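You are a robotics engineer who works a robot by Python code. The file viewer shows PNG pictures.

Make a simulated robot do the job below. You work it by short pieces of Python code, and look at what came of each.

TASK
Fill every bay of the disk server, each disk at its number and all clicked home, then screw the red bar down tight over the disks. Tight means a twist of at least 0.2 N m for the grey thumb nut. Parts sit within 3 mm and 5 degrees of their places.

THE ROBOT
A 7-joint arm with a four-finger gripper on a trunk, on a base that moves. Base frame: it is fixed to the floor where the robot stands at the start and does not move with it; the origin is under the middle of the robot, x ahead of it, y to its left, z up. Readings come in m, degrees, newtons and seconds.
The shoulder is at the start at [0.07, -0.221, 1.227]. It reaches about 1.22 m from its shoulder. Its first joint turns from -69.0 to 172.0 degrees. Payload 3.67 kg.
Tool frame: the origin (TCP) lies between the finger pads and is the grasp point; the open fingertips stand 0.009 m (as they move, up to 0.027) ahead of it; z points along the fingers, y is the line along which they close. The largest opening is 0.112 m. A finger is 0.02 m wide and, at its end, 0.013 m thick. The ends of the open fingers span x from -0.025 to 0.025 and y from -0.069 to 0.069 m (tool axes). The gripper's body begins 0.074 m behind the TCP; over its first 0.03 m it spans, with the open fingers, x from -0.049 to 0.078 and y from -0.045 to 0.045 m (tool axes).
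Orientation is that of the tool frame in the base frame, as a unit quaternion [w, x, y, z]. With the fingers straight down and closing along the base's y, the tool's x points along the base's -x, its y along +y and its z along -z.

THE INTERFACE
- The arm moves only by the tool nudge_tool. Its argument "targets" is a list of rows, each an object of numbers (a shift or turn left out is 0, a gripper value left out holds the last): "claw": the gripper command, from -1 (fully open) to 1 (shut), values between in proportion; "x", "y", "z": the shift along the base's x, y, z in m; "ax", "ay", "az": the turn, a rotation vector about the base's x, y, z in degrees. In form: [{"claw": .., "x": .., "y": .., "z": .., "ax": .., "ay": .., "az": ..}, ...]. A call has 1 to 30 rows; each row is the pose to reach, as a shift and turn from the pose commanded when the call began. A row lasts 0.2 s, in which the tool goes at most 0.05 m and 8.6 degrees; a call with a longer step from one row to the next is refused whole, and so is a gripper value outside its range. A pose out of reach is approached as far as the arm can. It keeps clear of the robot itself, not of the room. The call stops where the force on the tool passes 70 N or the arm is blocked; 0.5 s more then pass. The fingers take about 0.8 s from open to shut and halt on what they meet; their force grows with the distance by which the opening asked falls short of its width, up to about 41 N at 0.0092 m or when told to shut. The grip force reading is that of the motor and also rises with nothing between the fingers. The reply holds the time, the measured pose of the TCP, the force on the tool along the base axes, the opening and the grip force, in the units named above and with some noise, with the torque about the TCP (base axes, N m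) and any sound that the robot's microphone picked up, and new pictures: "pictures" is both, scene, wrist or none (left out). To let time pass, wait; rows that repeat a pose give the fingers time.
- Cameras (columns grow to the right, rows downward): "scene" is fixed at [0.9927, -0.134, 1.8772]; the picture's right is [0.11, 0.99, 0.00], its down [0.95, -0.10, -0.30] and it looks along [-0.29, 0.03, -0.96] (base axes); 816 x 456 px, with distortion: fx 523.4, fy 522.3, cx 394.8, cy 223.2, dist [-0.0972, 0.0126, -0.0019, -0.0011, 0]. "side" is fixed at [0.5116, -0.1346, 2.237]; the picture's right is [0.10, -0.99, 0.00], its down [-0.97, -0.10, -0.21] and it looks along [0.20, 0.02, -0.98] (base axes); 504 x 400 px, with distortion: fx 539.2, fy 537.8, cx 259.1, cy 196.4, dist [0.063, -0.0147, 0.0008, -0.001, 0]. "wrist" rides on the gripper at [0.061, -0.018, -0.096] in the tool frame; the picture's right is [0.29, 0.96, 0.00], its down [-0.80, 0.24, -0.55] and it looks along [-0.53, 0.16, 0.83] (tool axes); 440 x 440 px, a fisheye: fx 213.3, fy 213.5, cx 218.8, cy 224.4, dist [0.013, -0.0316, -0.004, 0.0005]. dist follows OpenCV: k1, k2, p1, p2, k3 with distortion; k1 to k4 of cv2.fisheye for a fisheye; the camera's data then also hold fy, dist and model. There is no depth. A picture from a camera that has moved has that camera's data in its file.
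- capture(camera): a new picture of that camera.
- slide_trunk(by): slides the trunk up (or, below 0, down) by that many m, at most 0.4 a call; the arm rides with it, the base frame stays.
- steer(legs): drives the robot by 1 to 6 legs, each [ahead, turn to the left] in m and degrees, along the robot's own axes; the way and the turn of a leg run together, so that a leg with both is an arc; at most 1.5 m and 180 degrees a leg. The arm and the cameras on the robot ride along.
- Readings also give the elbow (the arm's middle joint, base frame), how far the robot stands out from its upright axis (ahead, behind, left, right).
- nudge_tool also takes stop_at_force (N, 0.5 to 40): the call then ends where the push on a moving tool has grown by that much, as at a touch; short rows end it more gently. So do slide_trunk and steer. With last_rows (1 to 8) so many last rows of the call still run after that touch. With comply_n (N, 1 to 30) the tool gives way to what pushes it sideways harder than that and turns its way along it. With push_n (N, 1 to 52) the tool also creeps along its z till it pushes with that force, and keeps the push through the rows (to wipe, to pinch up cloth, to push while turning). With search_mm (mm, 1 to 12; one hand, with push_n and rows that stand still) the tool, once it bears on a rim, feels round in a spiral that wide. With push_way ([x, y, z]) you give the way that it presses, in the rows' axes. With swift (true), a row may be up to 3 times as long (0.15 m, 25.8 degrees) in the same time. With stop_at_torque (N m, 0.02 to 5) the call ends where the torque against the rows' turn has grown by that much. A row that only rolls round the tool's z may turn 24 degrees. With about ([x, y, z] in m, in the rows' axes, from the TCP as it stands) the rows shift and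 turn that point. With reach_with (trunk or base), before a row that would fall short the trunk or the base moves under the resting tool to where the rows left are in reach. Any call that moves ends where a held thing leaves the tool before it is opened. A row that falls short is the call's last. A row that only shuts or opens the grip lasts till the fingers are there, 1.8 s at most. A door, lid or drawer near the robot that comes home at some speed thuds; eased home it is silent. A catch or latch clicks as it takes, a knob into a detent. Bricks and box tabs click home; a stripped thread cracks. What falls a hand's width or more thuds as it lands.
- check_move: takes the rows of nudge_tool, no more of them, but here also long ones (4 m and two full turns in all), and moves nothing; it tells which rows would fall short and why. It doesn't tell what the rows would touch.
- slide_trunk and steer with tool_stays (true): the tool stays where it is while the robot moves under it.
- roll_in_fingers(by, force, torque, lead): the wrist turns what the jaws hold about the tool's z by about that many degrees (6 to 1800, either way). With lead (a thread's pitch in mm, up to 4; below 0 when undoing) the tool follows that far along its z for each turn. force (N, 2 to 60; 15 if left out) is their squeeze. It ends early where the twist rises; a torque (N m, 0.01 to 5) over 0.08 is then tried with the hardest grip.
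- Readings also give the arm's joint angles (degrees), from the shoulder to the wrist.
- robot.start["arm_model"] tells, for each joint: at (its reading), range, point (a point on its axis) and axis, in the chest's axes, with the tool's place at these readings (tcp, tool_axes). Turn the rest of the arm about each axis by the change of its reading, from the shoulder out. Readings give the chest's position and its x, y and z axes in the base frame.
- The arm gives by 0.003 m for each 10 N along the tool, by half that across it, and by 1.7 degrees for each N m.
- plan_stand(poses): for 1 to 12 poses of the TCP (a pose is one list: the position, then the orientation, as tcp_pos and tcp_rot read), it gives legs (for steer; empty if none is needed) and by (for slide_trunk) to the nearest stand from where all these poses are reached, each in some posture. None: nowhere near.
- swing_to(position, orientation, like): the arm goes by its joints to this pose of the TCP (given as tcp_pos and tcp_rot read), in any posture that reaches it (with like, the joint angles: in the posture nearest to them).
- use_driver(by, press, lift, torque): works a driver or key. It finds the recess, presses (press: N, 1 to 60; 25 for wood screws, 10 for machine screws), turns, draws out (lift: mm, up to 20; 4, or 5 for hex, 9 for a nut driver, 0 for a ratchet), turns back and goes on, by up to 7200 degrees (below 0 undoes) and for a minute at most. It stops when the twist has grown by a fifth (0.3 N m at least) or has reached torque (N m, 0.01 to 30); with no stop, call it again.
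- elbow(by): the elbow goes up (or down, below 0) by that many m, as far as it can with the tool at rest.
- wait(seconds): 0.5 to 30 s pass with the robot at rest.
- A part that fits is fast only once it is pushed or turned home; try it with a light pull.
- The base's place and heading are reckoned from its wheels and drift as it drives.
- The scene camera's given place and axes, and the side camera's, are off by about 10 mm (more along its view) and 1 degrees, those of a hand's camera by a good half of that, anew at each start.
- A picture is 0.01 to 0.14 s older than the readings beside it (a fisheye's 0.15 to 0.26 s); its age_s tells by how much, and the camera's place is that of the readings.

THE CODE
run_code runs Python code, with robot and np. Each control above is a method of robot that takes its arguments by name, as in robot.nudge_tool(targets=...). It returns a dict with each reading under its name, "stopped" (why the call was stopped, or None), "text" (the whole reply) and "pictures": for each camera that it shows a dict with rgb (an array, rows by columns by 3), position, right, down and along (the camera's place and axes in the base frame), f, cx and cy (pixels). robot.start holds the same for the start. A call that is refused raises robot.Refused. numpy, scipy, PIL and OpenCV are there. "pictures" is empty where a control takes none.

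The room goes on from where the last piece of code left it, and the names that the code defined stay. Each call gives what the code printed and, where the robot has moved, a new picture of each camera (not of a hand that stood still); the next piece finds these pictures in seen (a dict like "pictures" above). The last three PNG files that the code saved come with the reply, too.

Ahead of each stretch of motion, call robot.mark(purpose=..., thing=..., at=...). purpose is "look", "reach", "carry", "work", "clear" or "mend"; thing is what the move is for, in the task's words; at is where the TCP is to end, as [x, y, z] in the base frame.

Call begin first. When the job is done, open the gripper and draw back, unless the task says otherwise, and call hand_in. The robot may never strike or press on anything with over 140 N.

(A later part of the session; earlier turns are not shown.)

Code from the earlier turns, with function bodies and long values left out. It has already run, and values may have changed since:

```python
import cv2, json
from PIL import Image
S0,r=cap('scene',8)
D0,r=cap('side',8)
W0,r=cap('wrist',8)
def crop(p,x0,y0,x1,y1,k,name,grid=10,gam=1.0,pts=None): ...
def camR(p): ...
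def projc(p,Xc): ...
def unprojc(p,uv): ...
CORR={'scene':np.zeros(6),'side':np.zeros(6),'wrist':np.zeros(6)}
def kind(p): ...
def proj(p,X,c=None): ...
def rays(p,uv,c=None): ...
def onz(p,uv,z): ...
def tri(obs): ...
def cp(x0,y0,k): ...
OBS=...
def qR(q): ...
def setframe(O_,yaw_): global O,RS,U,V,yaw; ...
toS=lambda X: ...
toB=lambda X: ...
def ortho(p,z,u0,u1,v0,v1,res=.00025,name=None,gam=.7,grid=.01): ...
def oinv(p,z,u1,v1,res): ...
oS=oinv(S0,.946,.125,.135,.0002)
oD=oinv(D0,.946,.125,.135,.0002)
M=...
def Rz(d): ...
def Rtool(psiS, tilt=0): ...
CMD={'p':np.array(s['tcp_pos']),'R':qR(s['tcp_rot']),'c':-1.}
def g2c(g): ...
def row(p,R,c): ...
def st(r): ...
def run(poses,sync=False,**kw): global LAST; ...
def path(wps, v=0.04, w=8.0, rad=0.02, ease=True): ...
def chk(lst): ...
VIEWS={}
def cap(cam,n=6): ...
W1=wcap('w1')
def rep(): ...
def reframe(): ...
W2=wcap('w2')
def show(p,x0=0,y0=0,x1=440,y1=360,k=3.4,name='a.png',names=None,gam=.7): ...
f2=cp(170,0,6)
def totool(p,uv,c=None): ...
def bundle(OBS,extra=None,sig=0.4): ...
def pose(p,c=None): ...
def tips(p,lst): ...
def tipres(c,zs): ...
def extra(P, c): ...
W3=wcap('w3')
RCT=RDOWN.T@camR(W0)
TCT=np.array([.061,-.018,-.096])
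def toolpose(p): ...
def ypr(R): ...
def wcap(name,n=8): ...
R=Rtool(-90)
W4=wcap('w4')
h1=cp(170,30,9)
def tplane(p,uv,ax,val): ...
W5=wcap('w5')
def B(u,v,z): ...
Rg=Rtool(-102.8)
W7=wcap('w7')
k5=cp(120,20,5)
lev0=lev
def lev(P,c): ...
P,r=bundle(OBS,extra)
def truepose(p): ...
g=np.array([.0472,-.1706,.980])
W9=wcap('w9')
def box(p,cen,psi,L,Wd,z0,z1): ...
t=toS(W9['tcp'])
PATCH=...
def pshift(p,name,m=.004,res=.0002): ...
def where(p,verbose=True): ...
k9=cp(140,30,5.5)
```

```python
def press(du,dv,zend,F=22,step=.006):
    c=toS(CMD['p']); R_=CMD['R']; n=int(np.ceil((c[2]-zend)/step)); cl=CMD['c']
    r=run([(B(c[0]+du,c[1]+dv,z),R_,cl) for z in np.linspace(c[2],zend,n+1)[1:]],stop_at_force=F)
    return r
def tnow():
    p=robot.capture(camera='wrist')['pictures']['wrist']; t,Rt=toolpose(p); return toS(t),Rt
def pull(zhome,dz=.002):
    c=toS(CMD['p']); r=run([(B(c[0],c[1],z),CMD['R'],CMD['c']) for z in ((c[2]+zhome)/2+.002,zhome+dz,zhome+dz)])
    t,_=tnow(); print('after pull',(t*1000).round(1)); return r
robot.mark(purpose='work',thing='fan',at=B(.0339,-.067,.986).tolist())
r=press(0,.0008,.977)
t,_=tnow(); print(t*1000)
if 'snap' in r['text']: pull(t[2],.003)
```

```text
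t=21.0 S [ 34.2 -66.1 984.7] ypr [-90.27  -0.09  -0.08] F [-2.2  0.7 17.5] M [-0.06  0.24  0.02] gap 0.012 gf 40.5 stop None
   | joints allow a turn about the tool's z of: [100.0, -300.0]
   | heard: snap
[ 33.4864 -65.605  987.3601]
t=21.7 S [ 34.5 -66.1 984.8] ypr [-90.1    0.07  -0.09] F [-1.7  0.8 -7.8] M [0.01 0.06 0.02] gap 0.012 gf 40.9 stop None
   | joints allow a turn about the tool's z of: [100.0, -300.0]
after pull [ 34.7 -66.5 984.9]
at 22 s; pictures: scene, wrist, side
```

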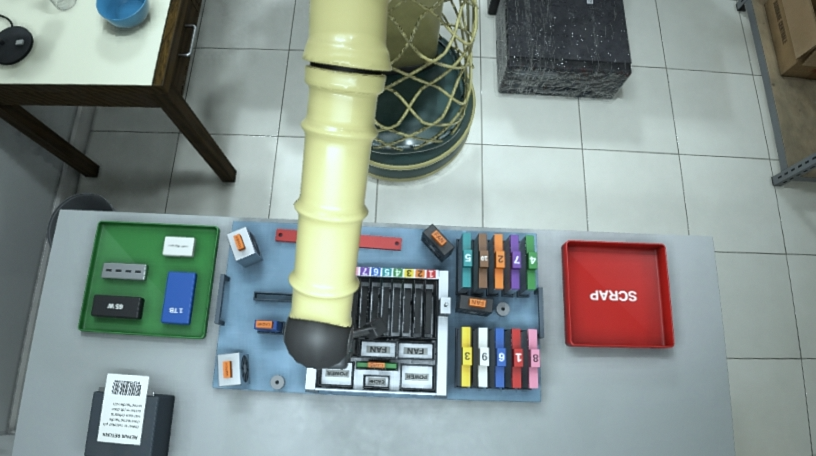

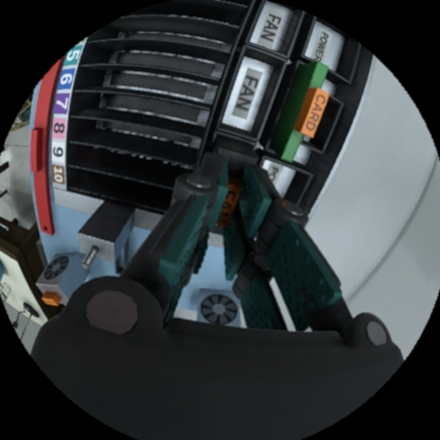

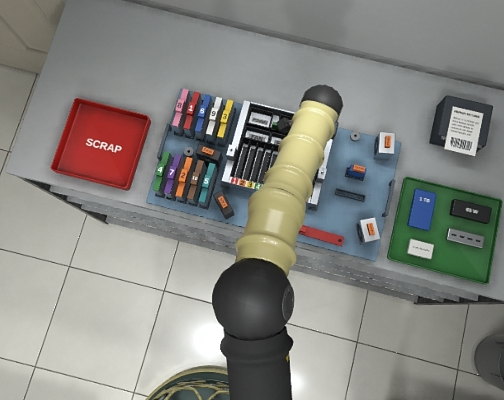

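```python
CMD['p']=CMD['p']+RS@np.array([.0003,0,-.0004])
R=Rtool(-90); R0s=Rtool(0)
def letgo(zhome,gap,thing,zup=1.04,nxt=[],v=.04):
    c=toS(CMD['p']); R_=CMD['R']
    robot.mark(purpose='clear',thing=thing,at=B(c[0],c[1],zup).tolist())
    run([(B(c[0],c[1],zhome+.001),R_,g2c(gap))]+path([(B(c[0],c[1],zup),R_,g2c(gap))],v=.03,ease=False))
letgo(.985,.024,'fan',1.012)
g=np.array([.018,-.1986,.971])
robot.mark(purpose='reach',thing='cache',at=toB(g).tolist())
run(path([(B(.034,-.075,1.04),Rtool(-84),g2c(.03)),(B(g[0],g[1],1.035),R0s,g2c(.044)),(B(g[0],g[1],.995),R0s,g2c(.044))],v=.04,w=8.3,rad=.015))
W10=wcap('w10'); print(where(W10))
crop(W10,120,20,360,260,5,'a.png',gam=.6,pts=np.vstack([box(W10,(.003,-.1986),0,.030,.014,.943,.9573),box(W10,(.003,-.1986),0,.0385,.018,.943,.943)]))
```

```text
t=22.7 S [  35.8  -67.6 1011.6] ypr [-89.69   0.16  -0.01] F [-0.7 -0.6 -0.6] M [ 0.01 -0.02 -0.01] gap 0.0237 gf 0.1 stop None
   | joints allow a turn about the tool's z of: [100.0, -300.0]
t=25.9 S [  20.1 -199.2  994. ] ypr [0.01 0.01 0.11] F [-0.6  0.3  1.1] M [-0.03 -0.01  0.01] gap 0.0437 gf 0.1 stop None
   | joints allow a turn about the tool's z of: [210.0, -200.0]
w10 tool at [  20.9 -200.1  995.3] [ 0.03 -0.21  0.21] cmd [  18.  -198.6  995. ] [-0.  0. -0.]
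[0. 0.]
at 26 s; pictures: scene, wrist, side, a.png
```

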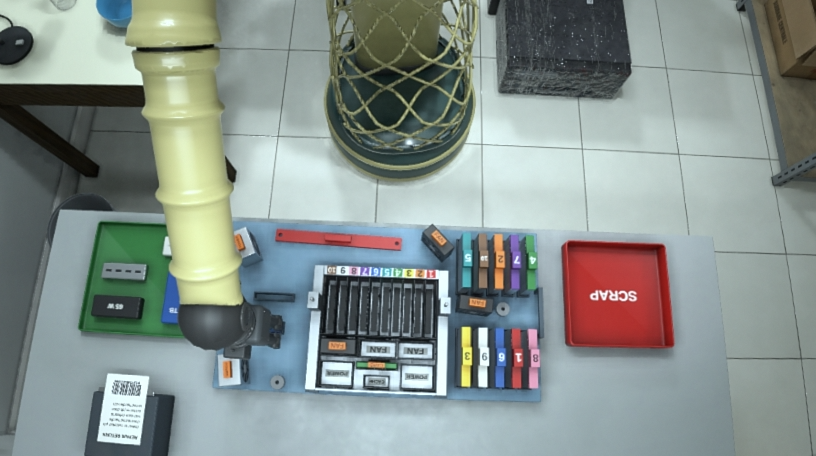

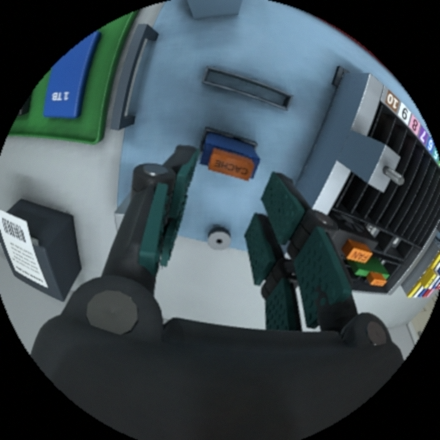

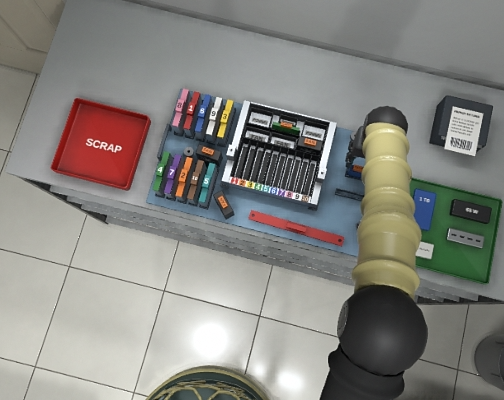

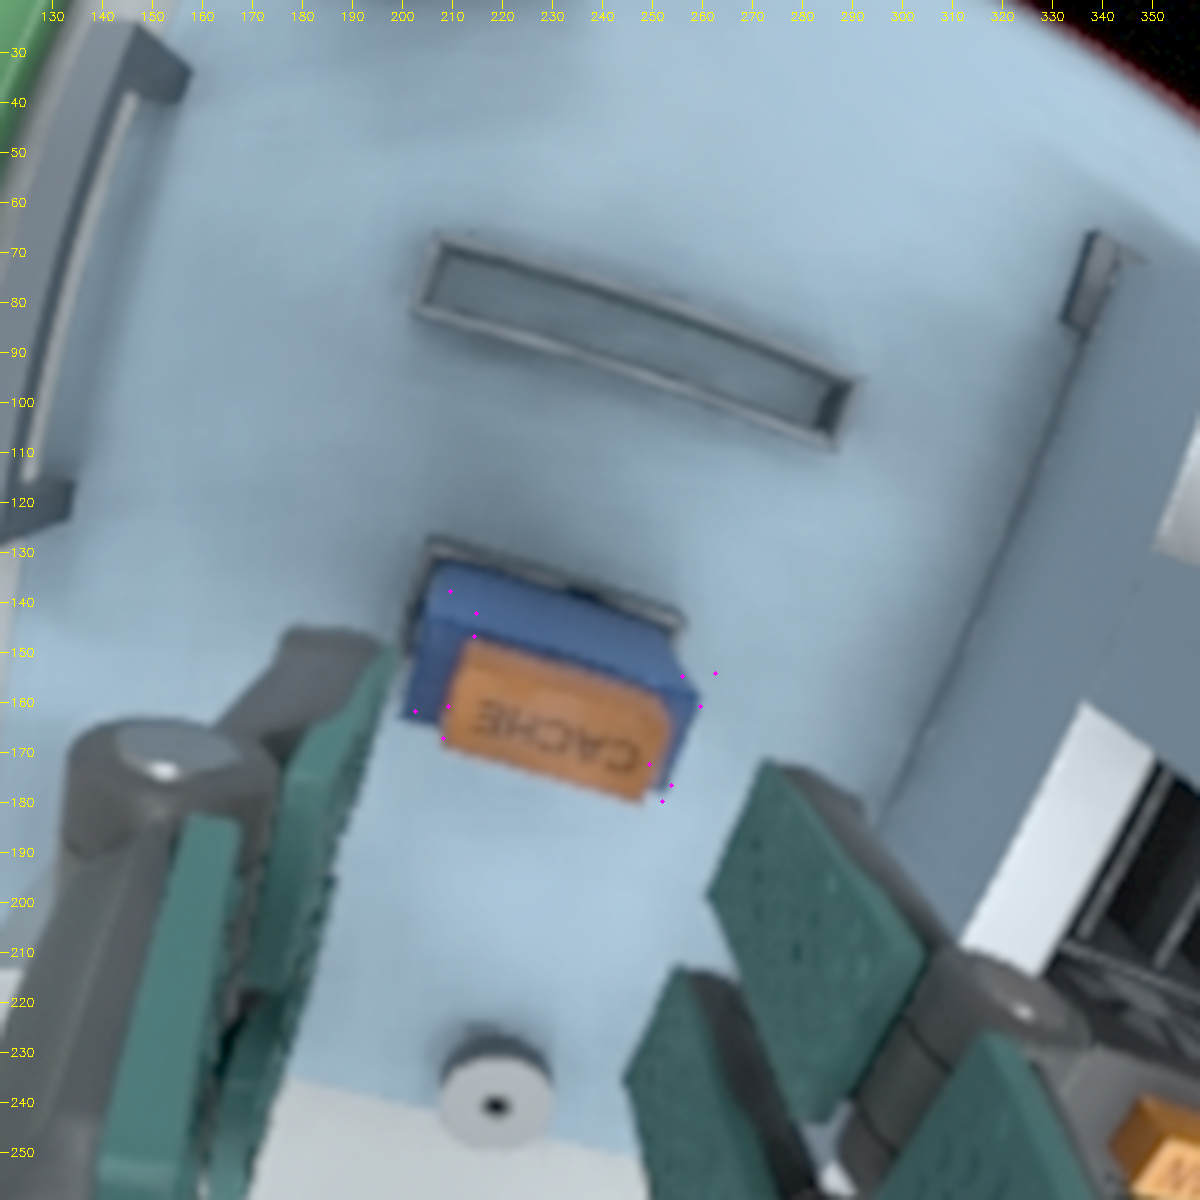

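```python
zt=.9953-.943
C=np.array([tplane(W10,k5(*q),2,zt) for q in [(698,693),(424,616),(402,718),(665,792)]]); print(C.round(1),C.mean(0))
C=np.array([tplane(W10,k5(*q),2,.9953-.9573) for q in [(643,803),(440,744)]]); print(C.round(1))
crop(W10,190,120,270,190,14,'a.png',gam=.6)
```

```text
[[ 23.5  19.2  52.3]
 [ 22.7 -20.4  52.3]
 [  7.5 -19.5  52.3]
 [  7.8  20.   52.3]] [15.3752 -0.1469 52.3   ]
[[ 10.   13.9  38. ]
 [ 10.1 -13.8  38. ]]
at 26 s; pictures: a.png
```

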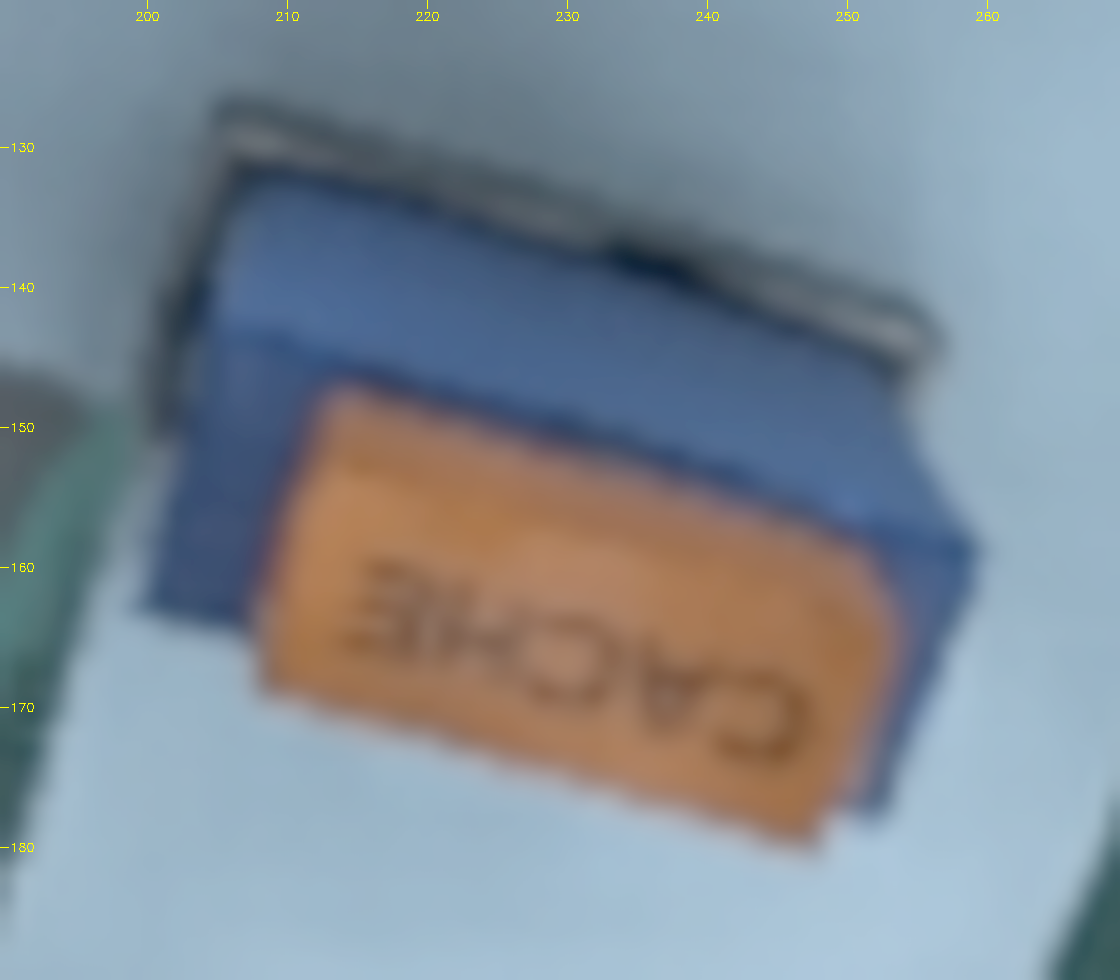

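```python
g=np.array([.018,-.1987,.972])
run(path([(toB(g),R0s,g2c(.042))],v=.015)+[(toB(g),R0s,1)])
robot.mark(purpose='carry',thing='cache',at=B(.106,0,.976).tolist())
run(path([(B(g[0],g[1],1.058),R0s,1),(B(.106,-.04,1.062),R0s,1),(B(.1058,0,1.045),R0s,1),(B(.1058,0,1.012),R0s,1)],v=.035,rad=.015))
W11=wcap('w11'); print(where(W11))
t=toS(CMD['p'])
crop(W11,140,30,340,260,5.5,'a.png',gam=.55,pts=np.vstack([box(W11,(.0902,0),0,.044,.0205,.927,.927)]))
```

```text
t=27.7 S [  19.3 -199.6  971.8] ypr [ 0.12 -0.01 -0.11] F [-0.6  1.2  3.3] M [0.01 0.06 0.01] gap 0.0279 gf 39.9 stop None
   | joints allow a turn about the tool's z of: [210.0, -200.0]
t=30.4 S [ 106.    -0.6 1011.7] ypr [ 0.01 -0.12 -0.11] F [ 0.7 -0.3 -1.2] M [0.04 0.01 0.  ] gap 0.0279 gf 39.6 stop None
   | joints allow a turn about the tool's z of: [180.0, -200.0]
w11 tool at [ 106.6   -0.  1011.4] [-0.06 -0.01  0.03] cmd [ 105.8    0.  1012. ] [-0.  0. -0.]
   fanM [-1.8 -1.6] 0.94
   pwrR [-1.6 -0.6] 0.94
[-0.0017 -0.0011]
at 30 s; pictures: scene, wrist, side, a.png
```

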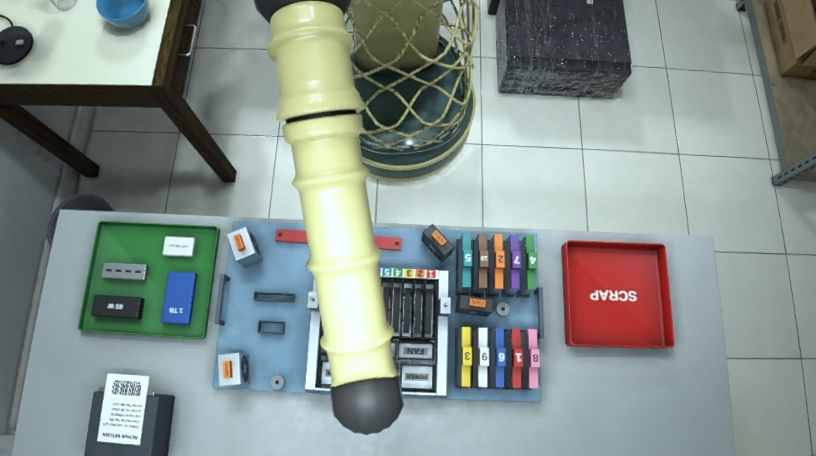

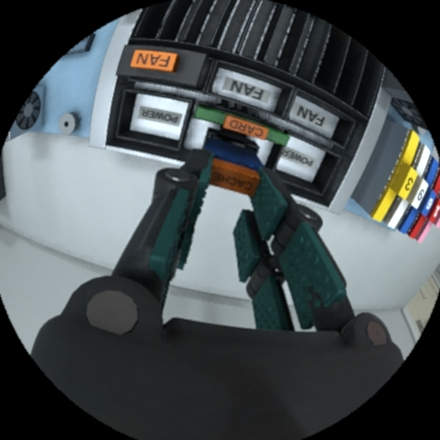

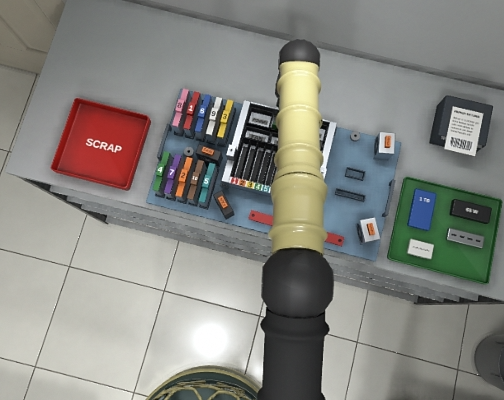

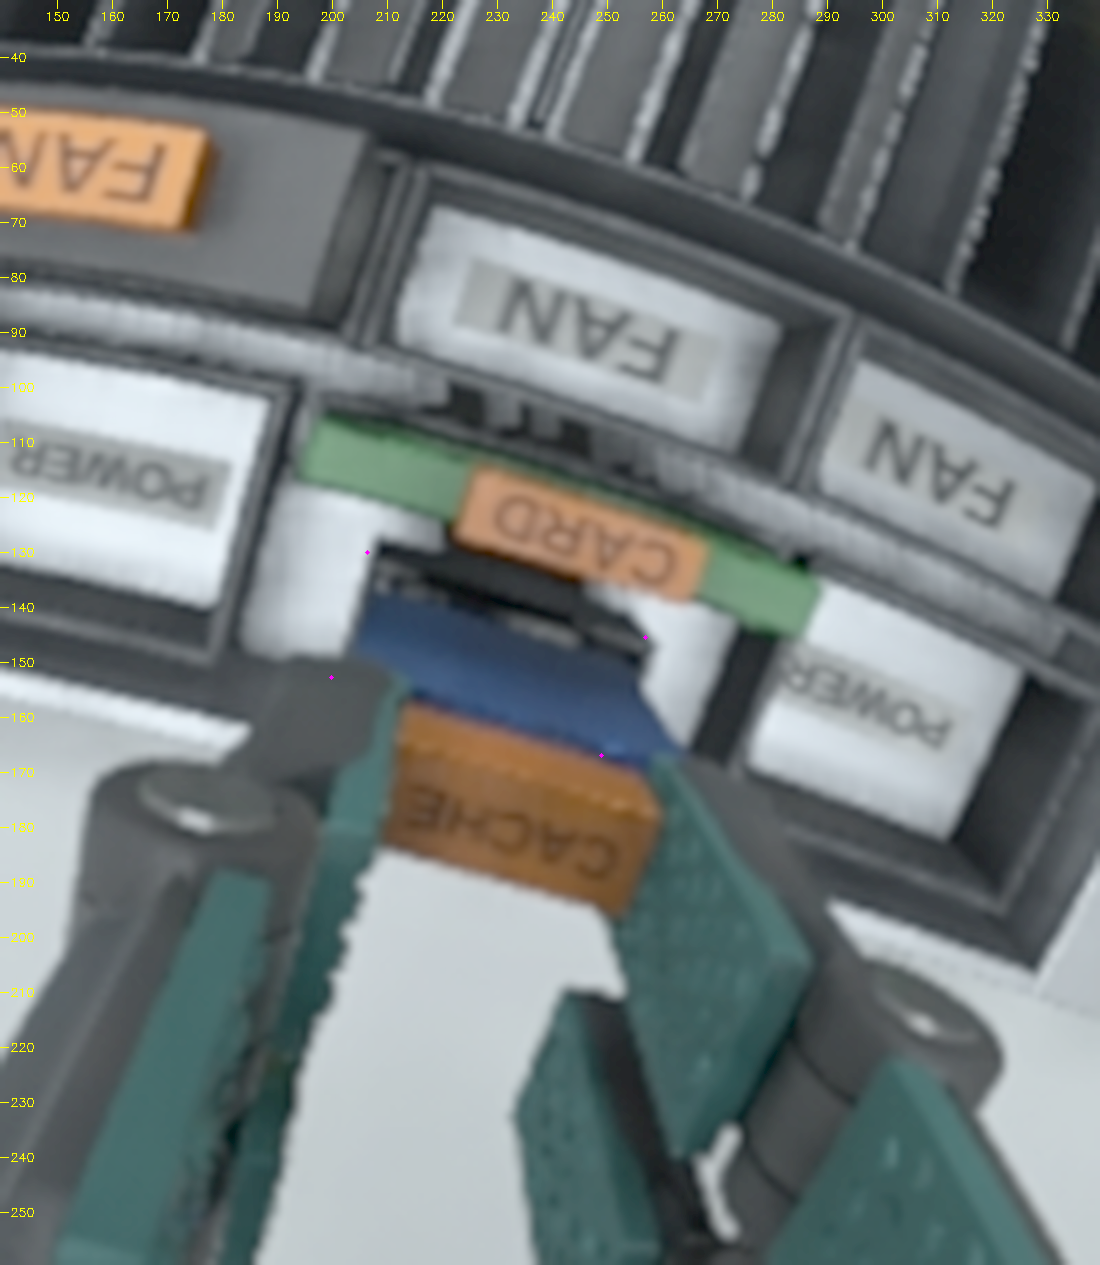

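```python
crop(W11,190,115,280,200,14,'a.png',gam=.45)
for nm,q,z in [('bot R',(372,590),.077),('bot L',(640,680),.077),('top L',(676,752),.028),('tab FR',(383,848),.0145),('tab FL',(627,912),.0145)]: print(nm,tplane(W11,k9(*q),2,z).round(1))
```

```text
bot R [ 22.6 -19.7  77. ]
bot L [21.4 21.7 77. ]
top L [24.6 16.5 28. ]
tab FR [  9.8 -11.6  14.5]
tab FL [10.3 14.1 14.5]
at 30 s; pictures: a.png
```

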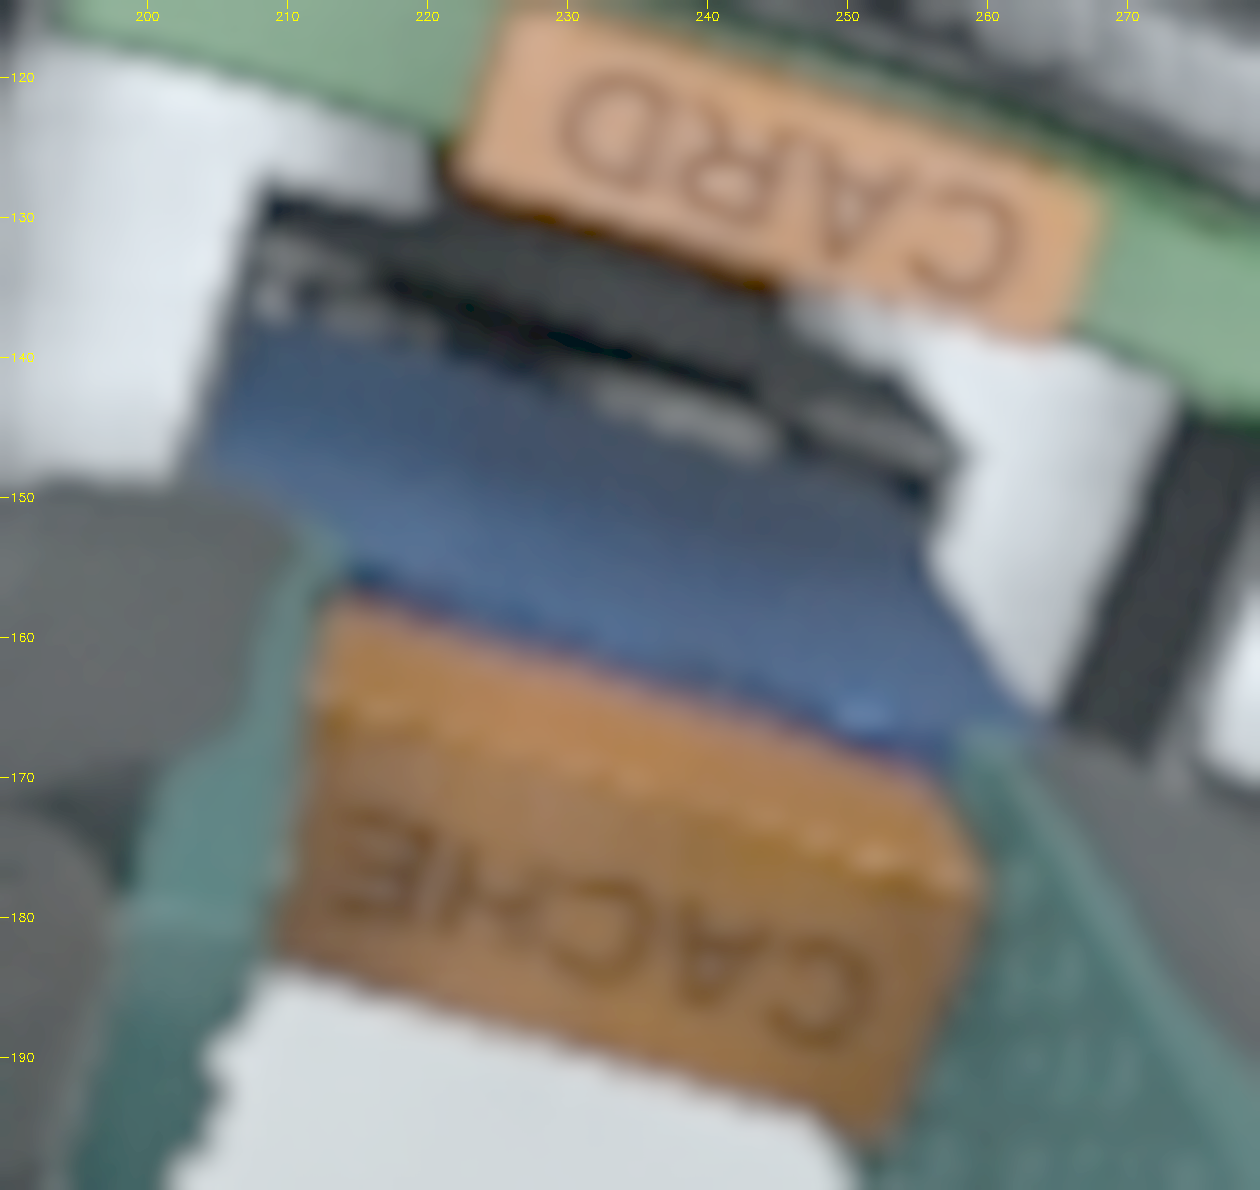

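```python
robot.mark(purpose='work',thing='cache',at=B(.106,0,.976).tolist())
r=press(.0004,.0006,.967)
def zread(r): return (r['tcp_pos'][2]*2+tnow()[0][2])/3
if 'snap' in r['text']: zh=zread(r); pull(zh,.003)
```

```text
t=32.5 S [107.3   1.1 977.4] ypr [ 0.01 -0.12 -0.11] F [ 1.6  0.9 20.1] M [-0.06  0.2  -0.04] gap 0.0279 gf 39.8 stop None
   | joints allow a turn about the tool's z of: [180.0, -200.0]
   | heard: snap
t=33.1 S [107.2   1.1 977.6] ypr [-0.22 -0.11  0.01] F [ 1.1 -0.8 -5.6] M [ 0.06 -0.1  -0.05] gap 0.0279 gf 40.1 stop None
   | joints allow a turn about the tool's z of: [180.0, -200.0]
after pull [107.2   1.1 979. ]
at 33 s; pictures: scene, wrist, side
```

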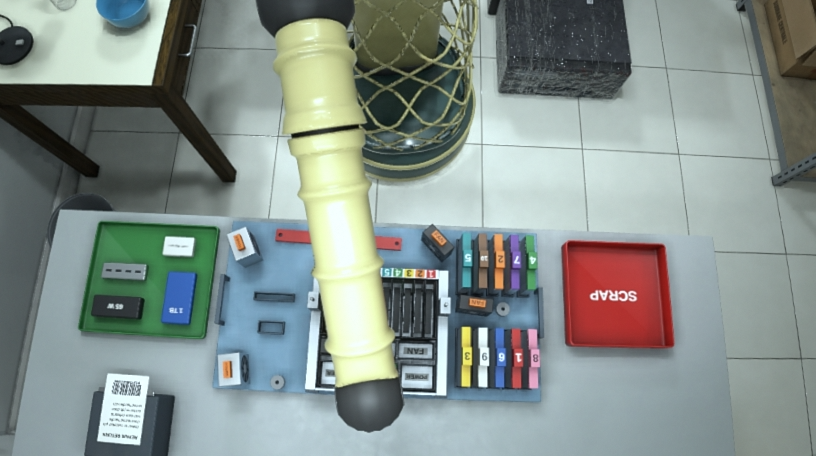

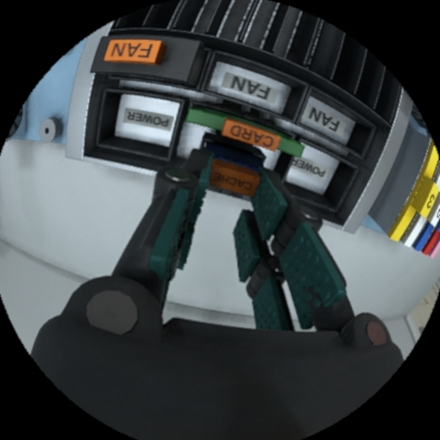

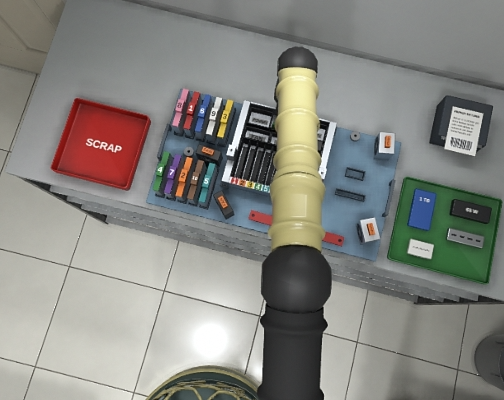

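```python
def lab(p,c,z,h=.022): return ortho(p,z,c[0]-h,c[0]+h,c[1]-h,c[1]+h,.00013,grid=0,gam=1)[:330,:330]
def nrm(a):
    a=a.astype(np.float32); return np.clip(a*230/np.percentile(a[120:210,120:210],95),0,255).astype(np.uint8)
pb=toS(P['pwrB']);pa=toS(P['pwrA']);fa=toS(P['fanA'])
r1=np.hstack([nrm(lab(p,pb,pb[2])) for p in (S0,W1,W3,W9)])
r2=np.hstack([nrm(lab(p,pa,pa[2])) for p in (S0,W2,W3,W7)])
r3=np.hstack([nrm(lab(p,fa,fa[2])) for p in (S0,D0,W0,W1)])
Image.fromarray(np.vstack([r1,r2,r3])).save('a.png')
for k in ['pwrB1','pwrB2','pwrB3','pwrB4','pwrA1','pwrA2','pwrA3','pwrA4']: print(k,(toS(onz(S0,M[k][0][1],.9575))*1000).round(1)[0],(toS(onz(D0,M[k][1][1],.9575))*1000).round(1)[0])
```

```text
pwrB1 [  59.2 -273.7  957.5] [  59.6 -273.8  957.5]
pwrB2 [  53.3 -236.8  957.5] [  52.  -237.6  957.5]
pwrB3 [ 106.  -227.8  957.5] [ 106.  -228.1  957.5]
pwrB4 [ 111.5 -264.5  957.5] [ 113.8 -265.   957.5]
pwrA1 [-155.4 -283.8  957.5] [-154.9 -283.9  957.5]
pwrA2 [-171.2 -250.9  957.5] [-172.5 -251.3  957.5]
pwrA3 [-124.  -227.7  957.5] [-123.  -227.9  957.5]
pwrA4 [-107.9 -260.9  957.5] [-108.2 -261.1  957.5]
at 33 s; pictures: a.png
```

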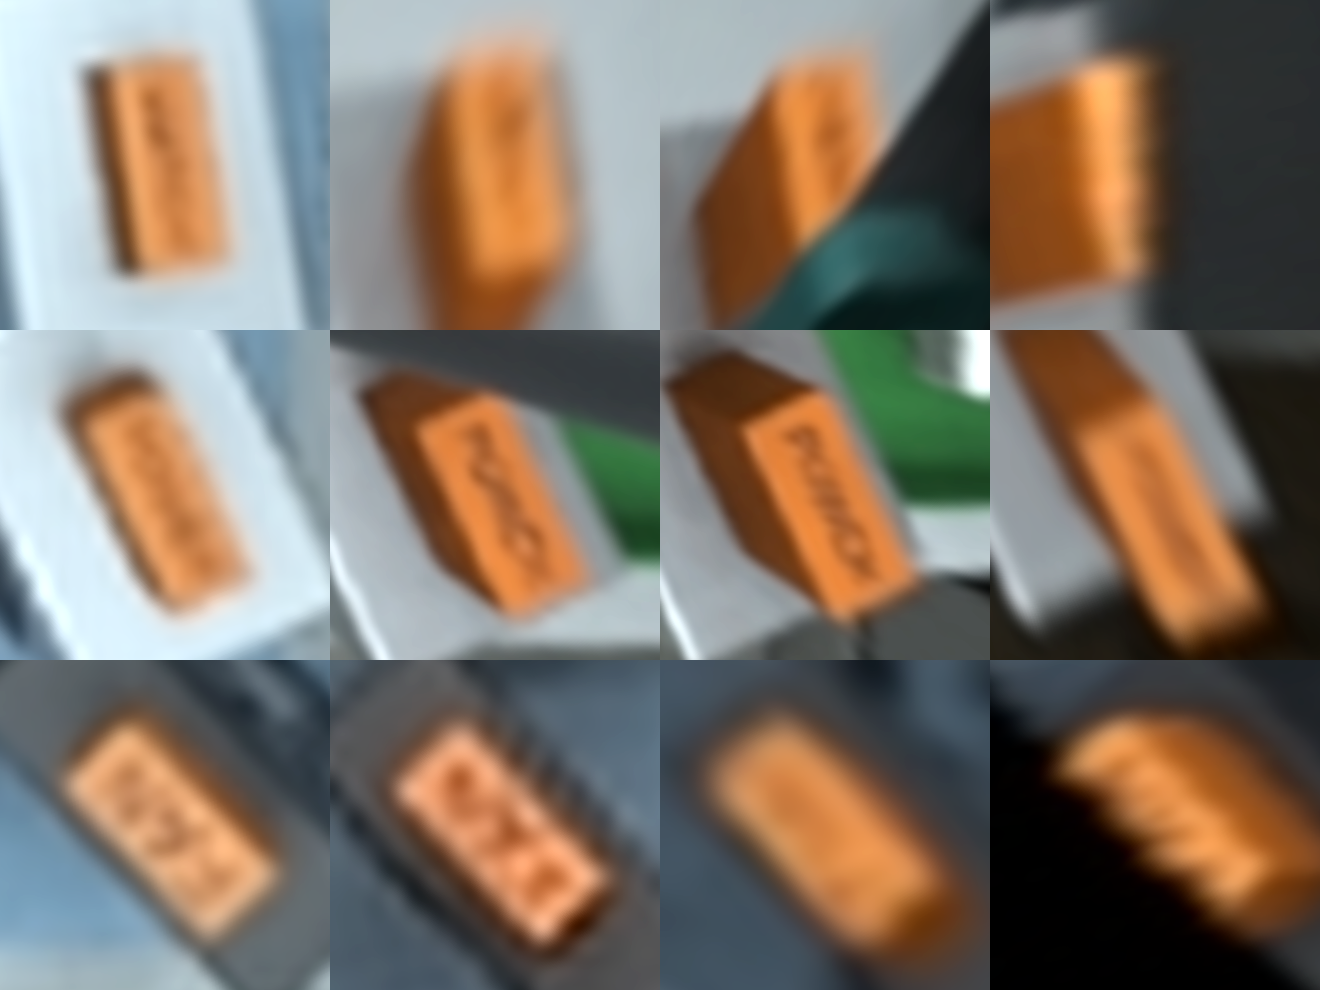

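```python
letgo(.9778,.042,'cache',1.005)
g=np.array([.0827,-.2509,.987]); Rg=Rtool(9.8)
robot.mark(purpose='reach',thing='power supply',at=toB(g).tolist())
run(path([(B(.104,-.02,1.025),R0s,g2c(.04)),(B(g[0],g[1],1.03),Rg,g2c(.03)),(B(g[0],g[1],1.008),Rg,g2c(.03))],v=.04,rad=.012))
W12=wcap('w12')
def usecmd(p):
    # the picture's place from the commanded pose, which is steadier than one reading
    q=dict(p); q.pop('dc',None); Rc=CMD['R']@RCT
    q.update(position=CMD['p']+CMD['R']@TCT,right=Rc[:,0],down=Rc[:,1],along=Rc[:,2],tcp=CMD['p'].copy(),Rt=CMD['R']); return q
q=usecmd(W12)
crop(W12,160,100,300,250,8,'a.png',gam=.8,pts=np.vstack([box(q,g,99.8,.028,.013,.9707,.9707),box(q,g,99.8,.054,.0373,.9575,.9575)]))
```

```text
t=34.1 S [ 107.6    0.7 1004.7] ypr [-0.22 -0.11  0.01] F [-0.6  0.6 -0.4] M [-0.    0.02 -0.01] gap 0.0416 gf 0.1 stop None
   | joints allow a turn about the tool's z of: [180.0, -200.0]
t=36.8 S [  84.  -250.6 1006.7] ypr [9.64 0.02 0.11] F [-0.6  0.1  0.1] M [-0.03 -0.01 -0.02] gap 0.03 gf 0.0 stop None
   | joints allow a turn about the tool's z of: [210.0, -180.0]
w12 tool at [  83.6 -252.  1008.1] [9.72 0.06 0.09] cmd [  82.7 -250.9 1008. ] [ 9.8  0.  -0. ]
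at 37 s; pictures: scene, wrist, side, a.png
```

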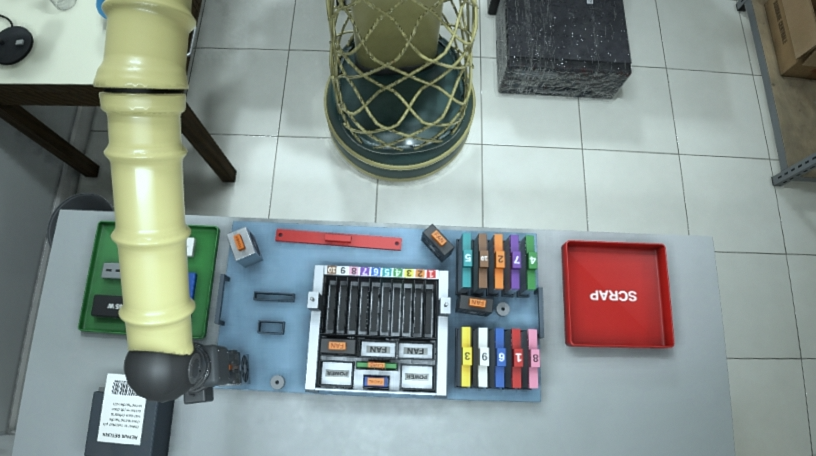

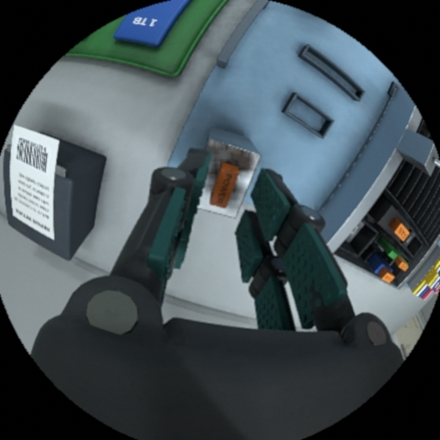

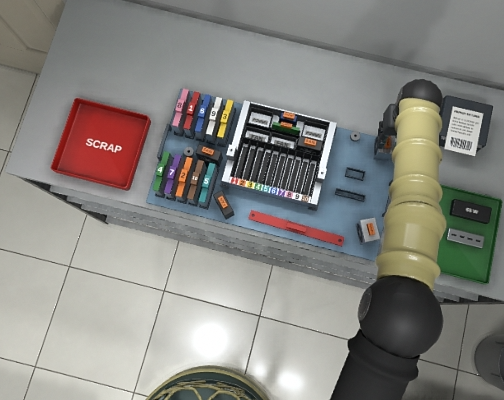

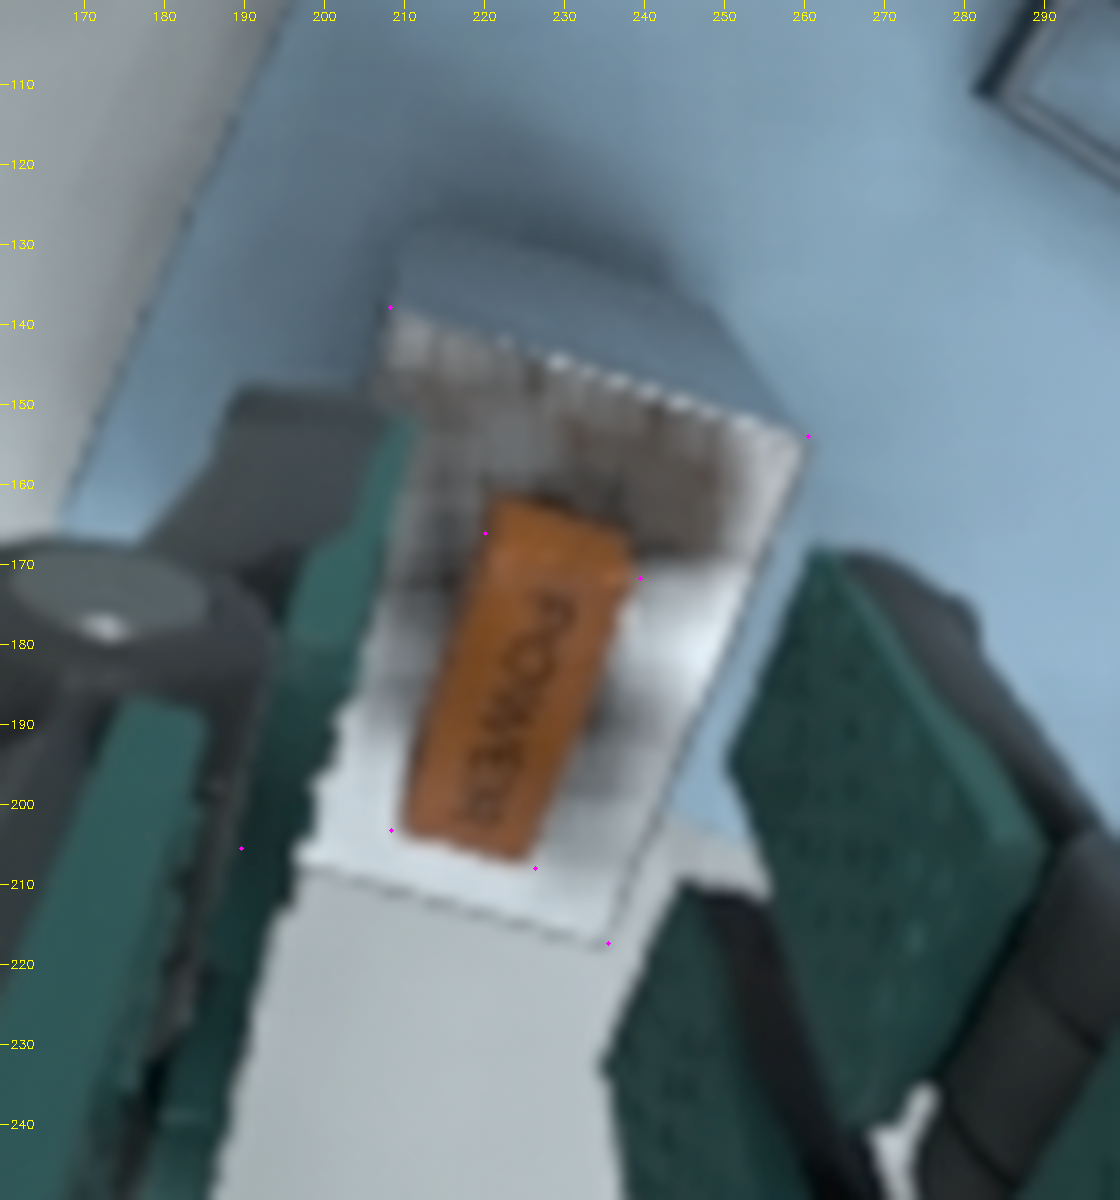

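```python
run(path([(toB(g),Rg,g2c(.026))],v=.015)+[(toB(g),Rg,1)])
robot.mark(purpose='carry',thing='power supply',at=B(.0793,-.0717,.992).tolist())
run(path([(B(g[0],g[1],1.012),Rg,1),(B(g[0],g[1]+.01,1.066),Rtool(-8),1),(B(.0795,-.0717,1.066),R,1),(B(.0795,-.0717,1.026),R,1)],v=.035,w=8.3,rad=.012))
W13=wcap('w13'); q=usecmd(W13); print(where(q))
t=toS(CMD['p'])
crop(q,160,70,320,240,7,'a.png',gam=.6,pts=np.vstack([box(q,t,0,.054,.0373,t[2]-.0295,t[2]-.0925),box(q,(.0793,-.0717),0,.0573,.0427,.927,.927)]))
```

```text
t=38.7 S [  83.8 -250.9  986.1] ypr [ 9.64 -0.1   0.13] F [-1.  -1.4  0.2] M [-0.09  0.05  0.04] gap 0.012 gf 40.7 stop None
   | joints allow a turn about the tool's z of: [210.0, -180.0]
t=42.3 S [  81.9  -71.2 1025. ] ypr [-89.78   0.22  -0.26] F [-0.5 -0.6 -2.6] M [0.03 0.01 0.  ] gap 0.012 gf 40.5 stop None
   | joints allow a turn about the tool's z of: [100.0, -290.0]
w13 tool at [  79.5  -71.8 1026.4] [-89.73   0.13  -0.22] cmd [  79.5  -71.7 1026. ] [-90.   0.  -0.]
   lab810 [2.  0.8] 0.93
   fanM [0.6 0.4] 0.97
   fanL [0.2 0. ] 0.93
[0.0006 0.0004]
at 42 s; pictures: scene, wrist, side, a.png
```

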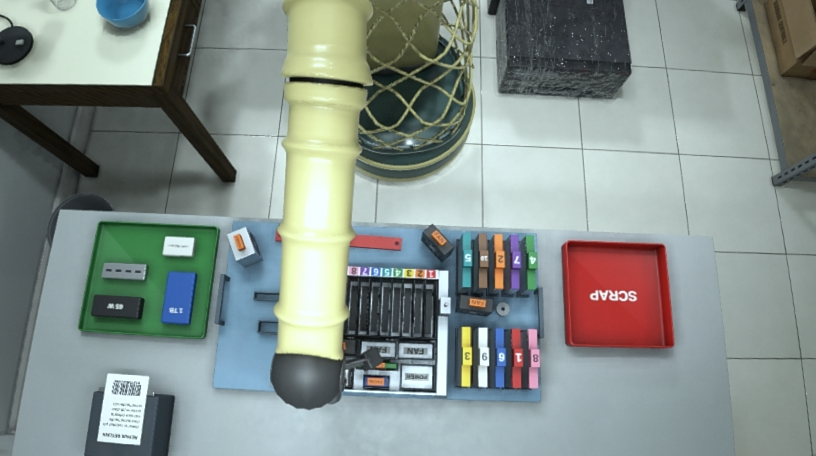

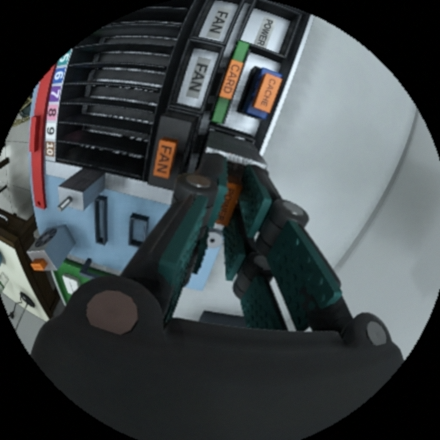

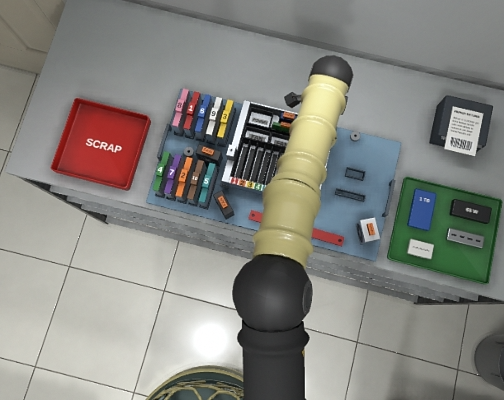

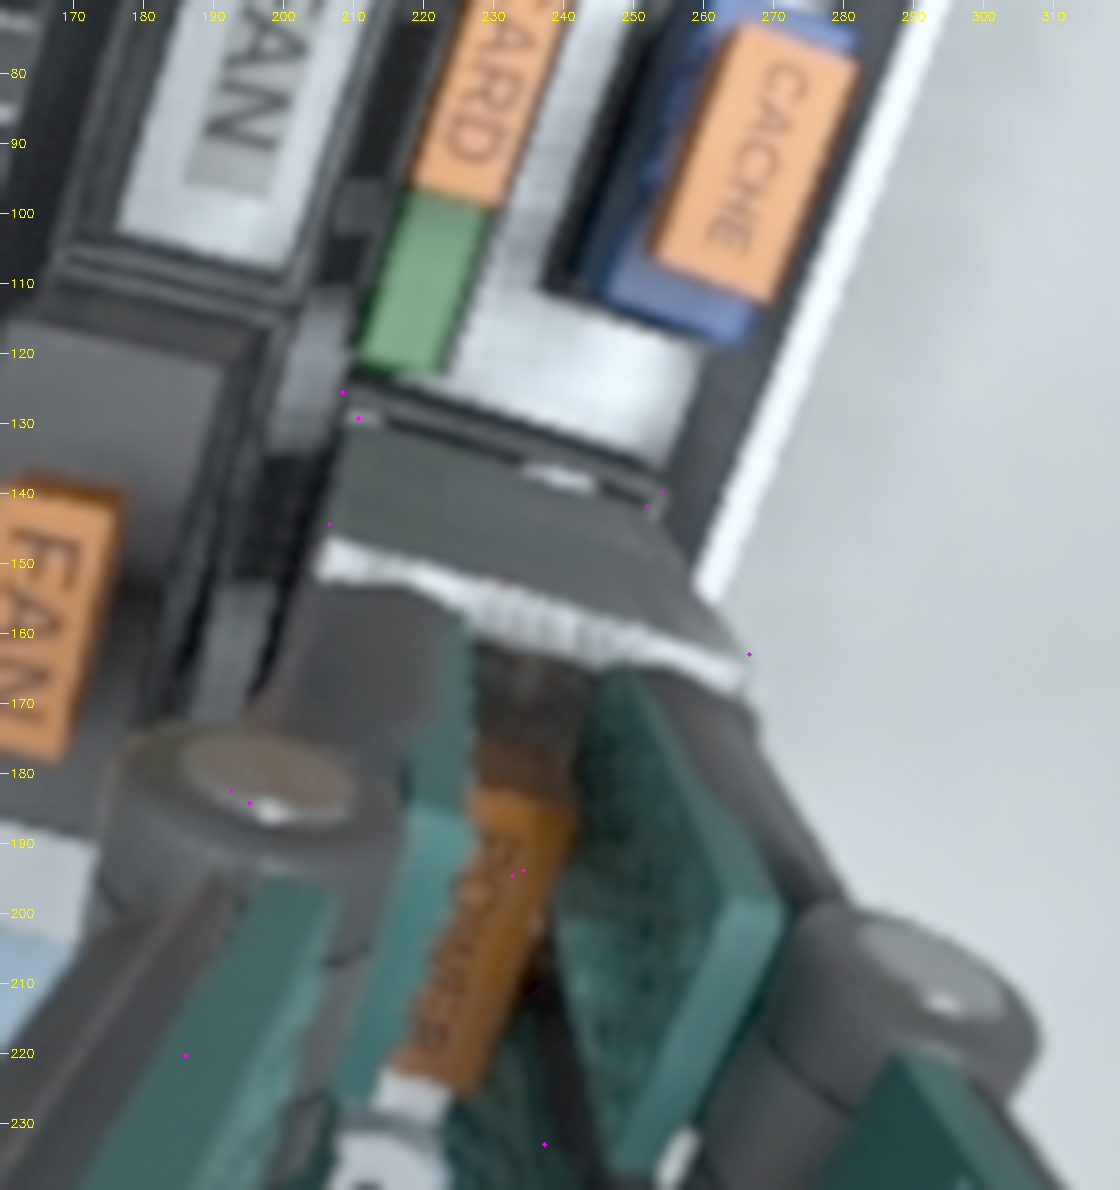

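```python
robot.mark(purpose='work',thing='power supply',at=B(.0793,-.0712,.992).tolist())
r=press(-.0002,.0006,.982)
if 'snap' in r['text']: zh=zread(r); r=pull(zh,.0035)
```

```text
t=44.5 S [ 80.9 -71.5 991.2] ypr [-89.86  -0.17  -0.15] F [ 0.2 -2.1 17.9] M [0.   0.04 0.  ] gap 0.012 gf 40.3 stop None
   | joints allow a turn about the tool's z of: [100.0, -290.0]
   | heard: snap
t=45.4 S [ 81.2 -71.3 991.3] ypr [-89.94   0.06  -0.25] F [ 3.3 -2.9 -7. ] M [-0.07 -0.12 -0.08] gap 0.012 gf 40.8 stop None
   | joints allow a turn about the tool's z of: [100.0, -290.0]
after pull [ 81.5 -70.1 992. ]
at 45 s; pictures: scene, wrist, side
```

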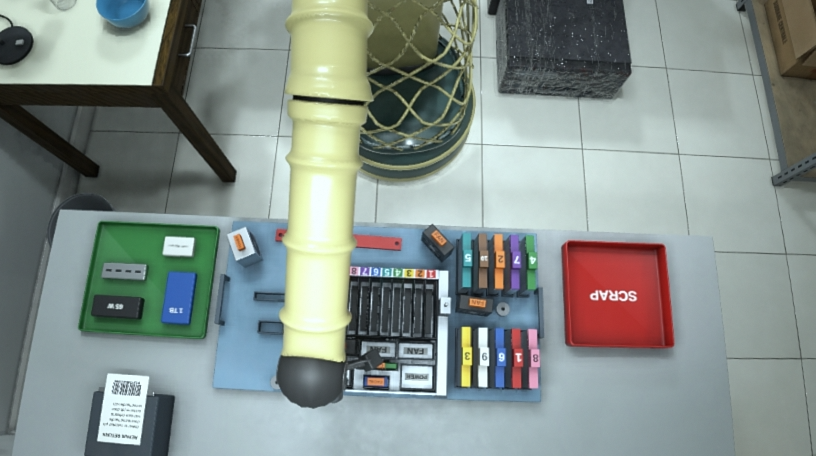

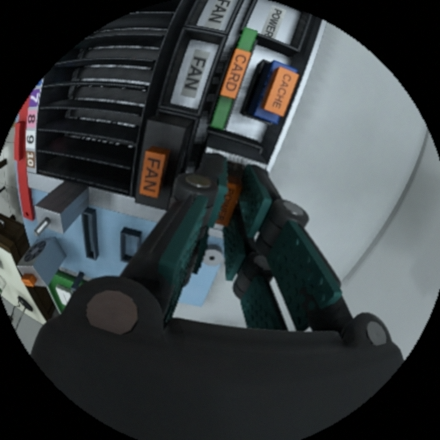

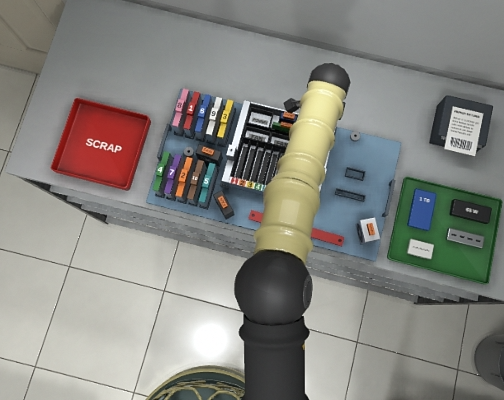

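```python
letgo(.9912,.026,'power supply',1.018)
g=np.array([-.1398,-.2562,.987]); Rg=Rtool(-154.5)
print(chk([(B(g[0],g[1],1.04),Rg),(toB(g),Rg)]))
robot.mark(purpose='reach',thing='power supply',at=toB(g).tolist())
run(path([(B(.066,-.085,1.045),Rtool(-94),g2c(.028)),(B(g[0],g[1],1.045),Rg,g2c(.03)),(B(g[0],g[1],1.008),Rg,g2c(.03))],v=.04,rad=.015))
W14=wcap('w14'); q=usecmd(W14)
crop(W14,160,100,300,250,8,'a.png',gam=.8,pts=np.vstack([box(q,g,-64.5,.028,.013,.9707,.9707),box(q,g,-64.5,.054,.0373,.9575,.9575)]))
```

```text
t=47.0 S [  83.   -70.5 1017.2] ypr [-89.94   0.06  -0.25] F [ 0.3 -0.5  0.2] M [-0.01 -0.    0.  ] gap 0.0252 gf 0.0 stop None
   | joints allow a turn about the tool's z of: [100.0, -290.0]
every row is in reach
t=49.9 S [-138.4 -257.4 1006.1] ypr [-154.37    0.07    0.22] F [-0.9  0.2  0.3] M [ 0.03 -0.04 -0.02] gap 0.0299 gf 0.0 stop None
   | joints allow a turn about the tool's z of: [60.0, -360.0]
w14 tool at [-140.1 -256.6 1006.2] [-154.33    0.06    0.13] cmd [-139.8 -256.2 1008. ] [-154.5    0.    -0. ]
at 50 s; pictures: scene, wrist, side, a.png
```

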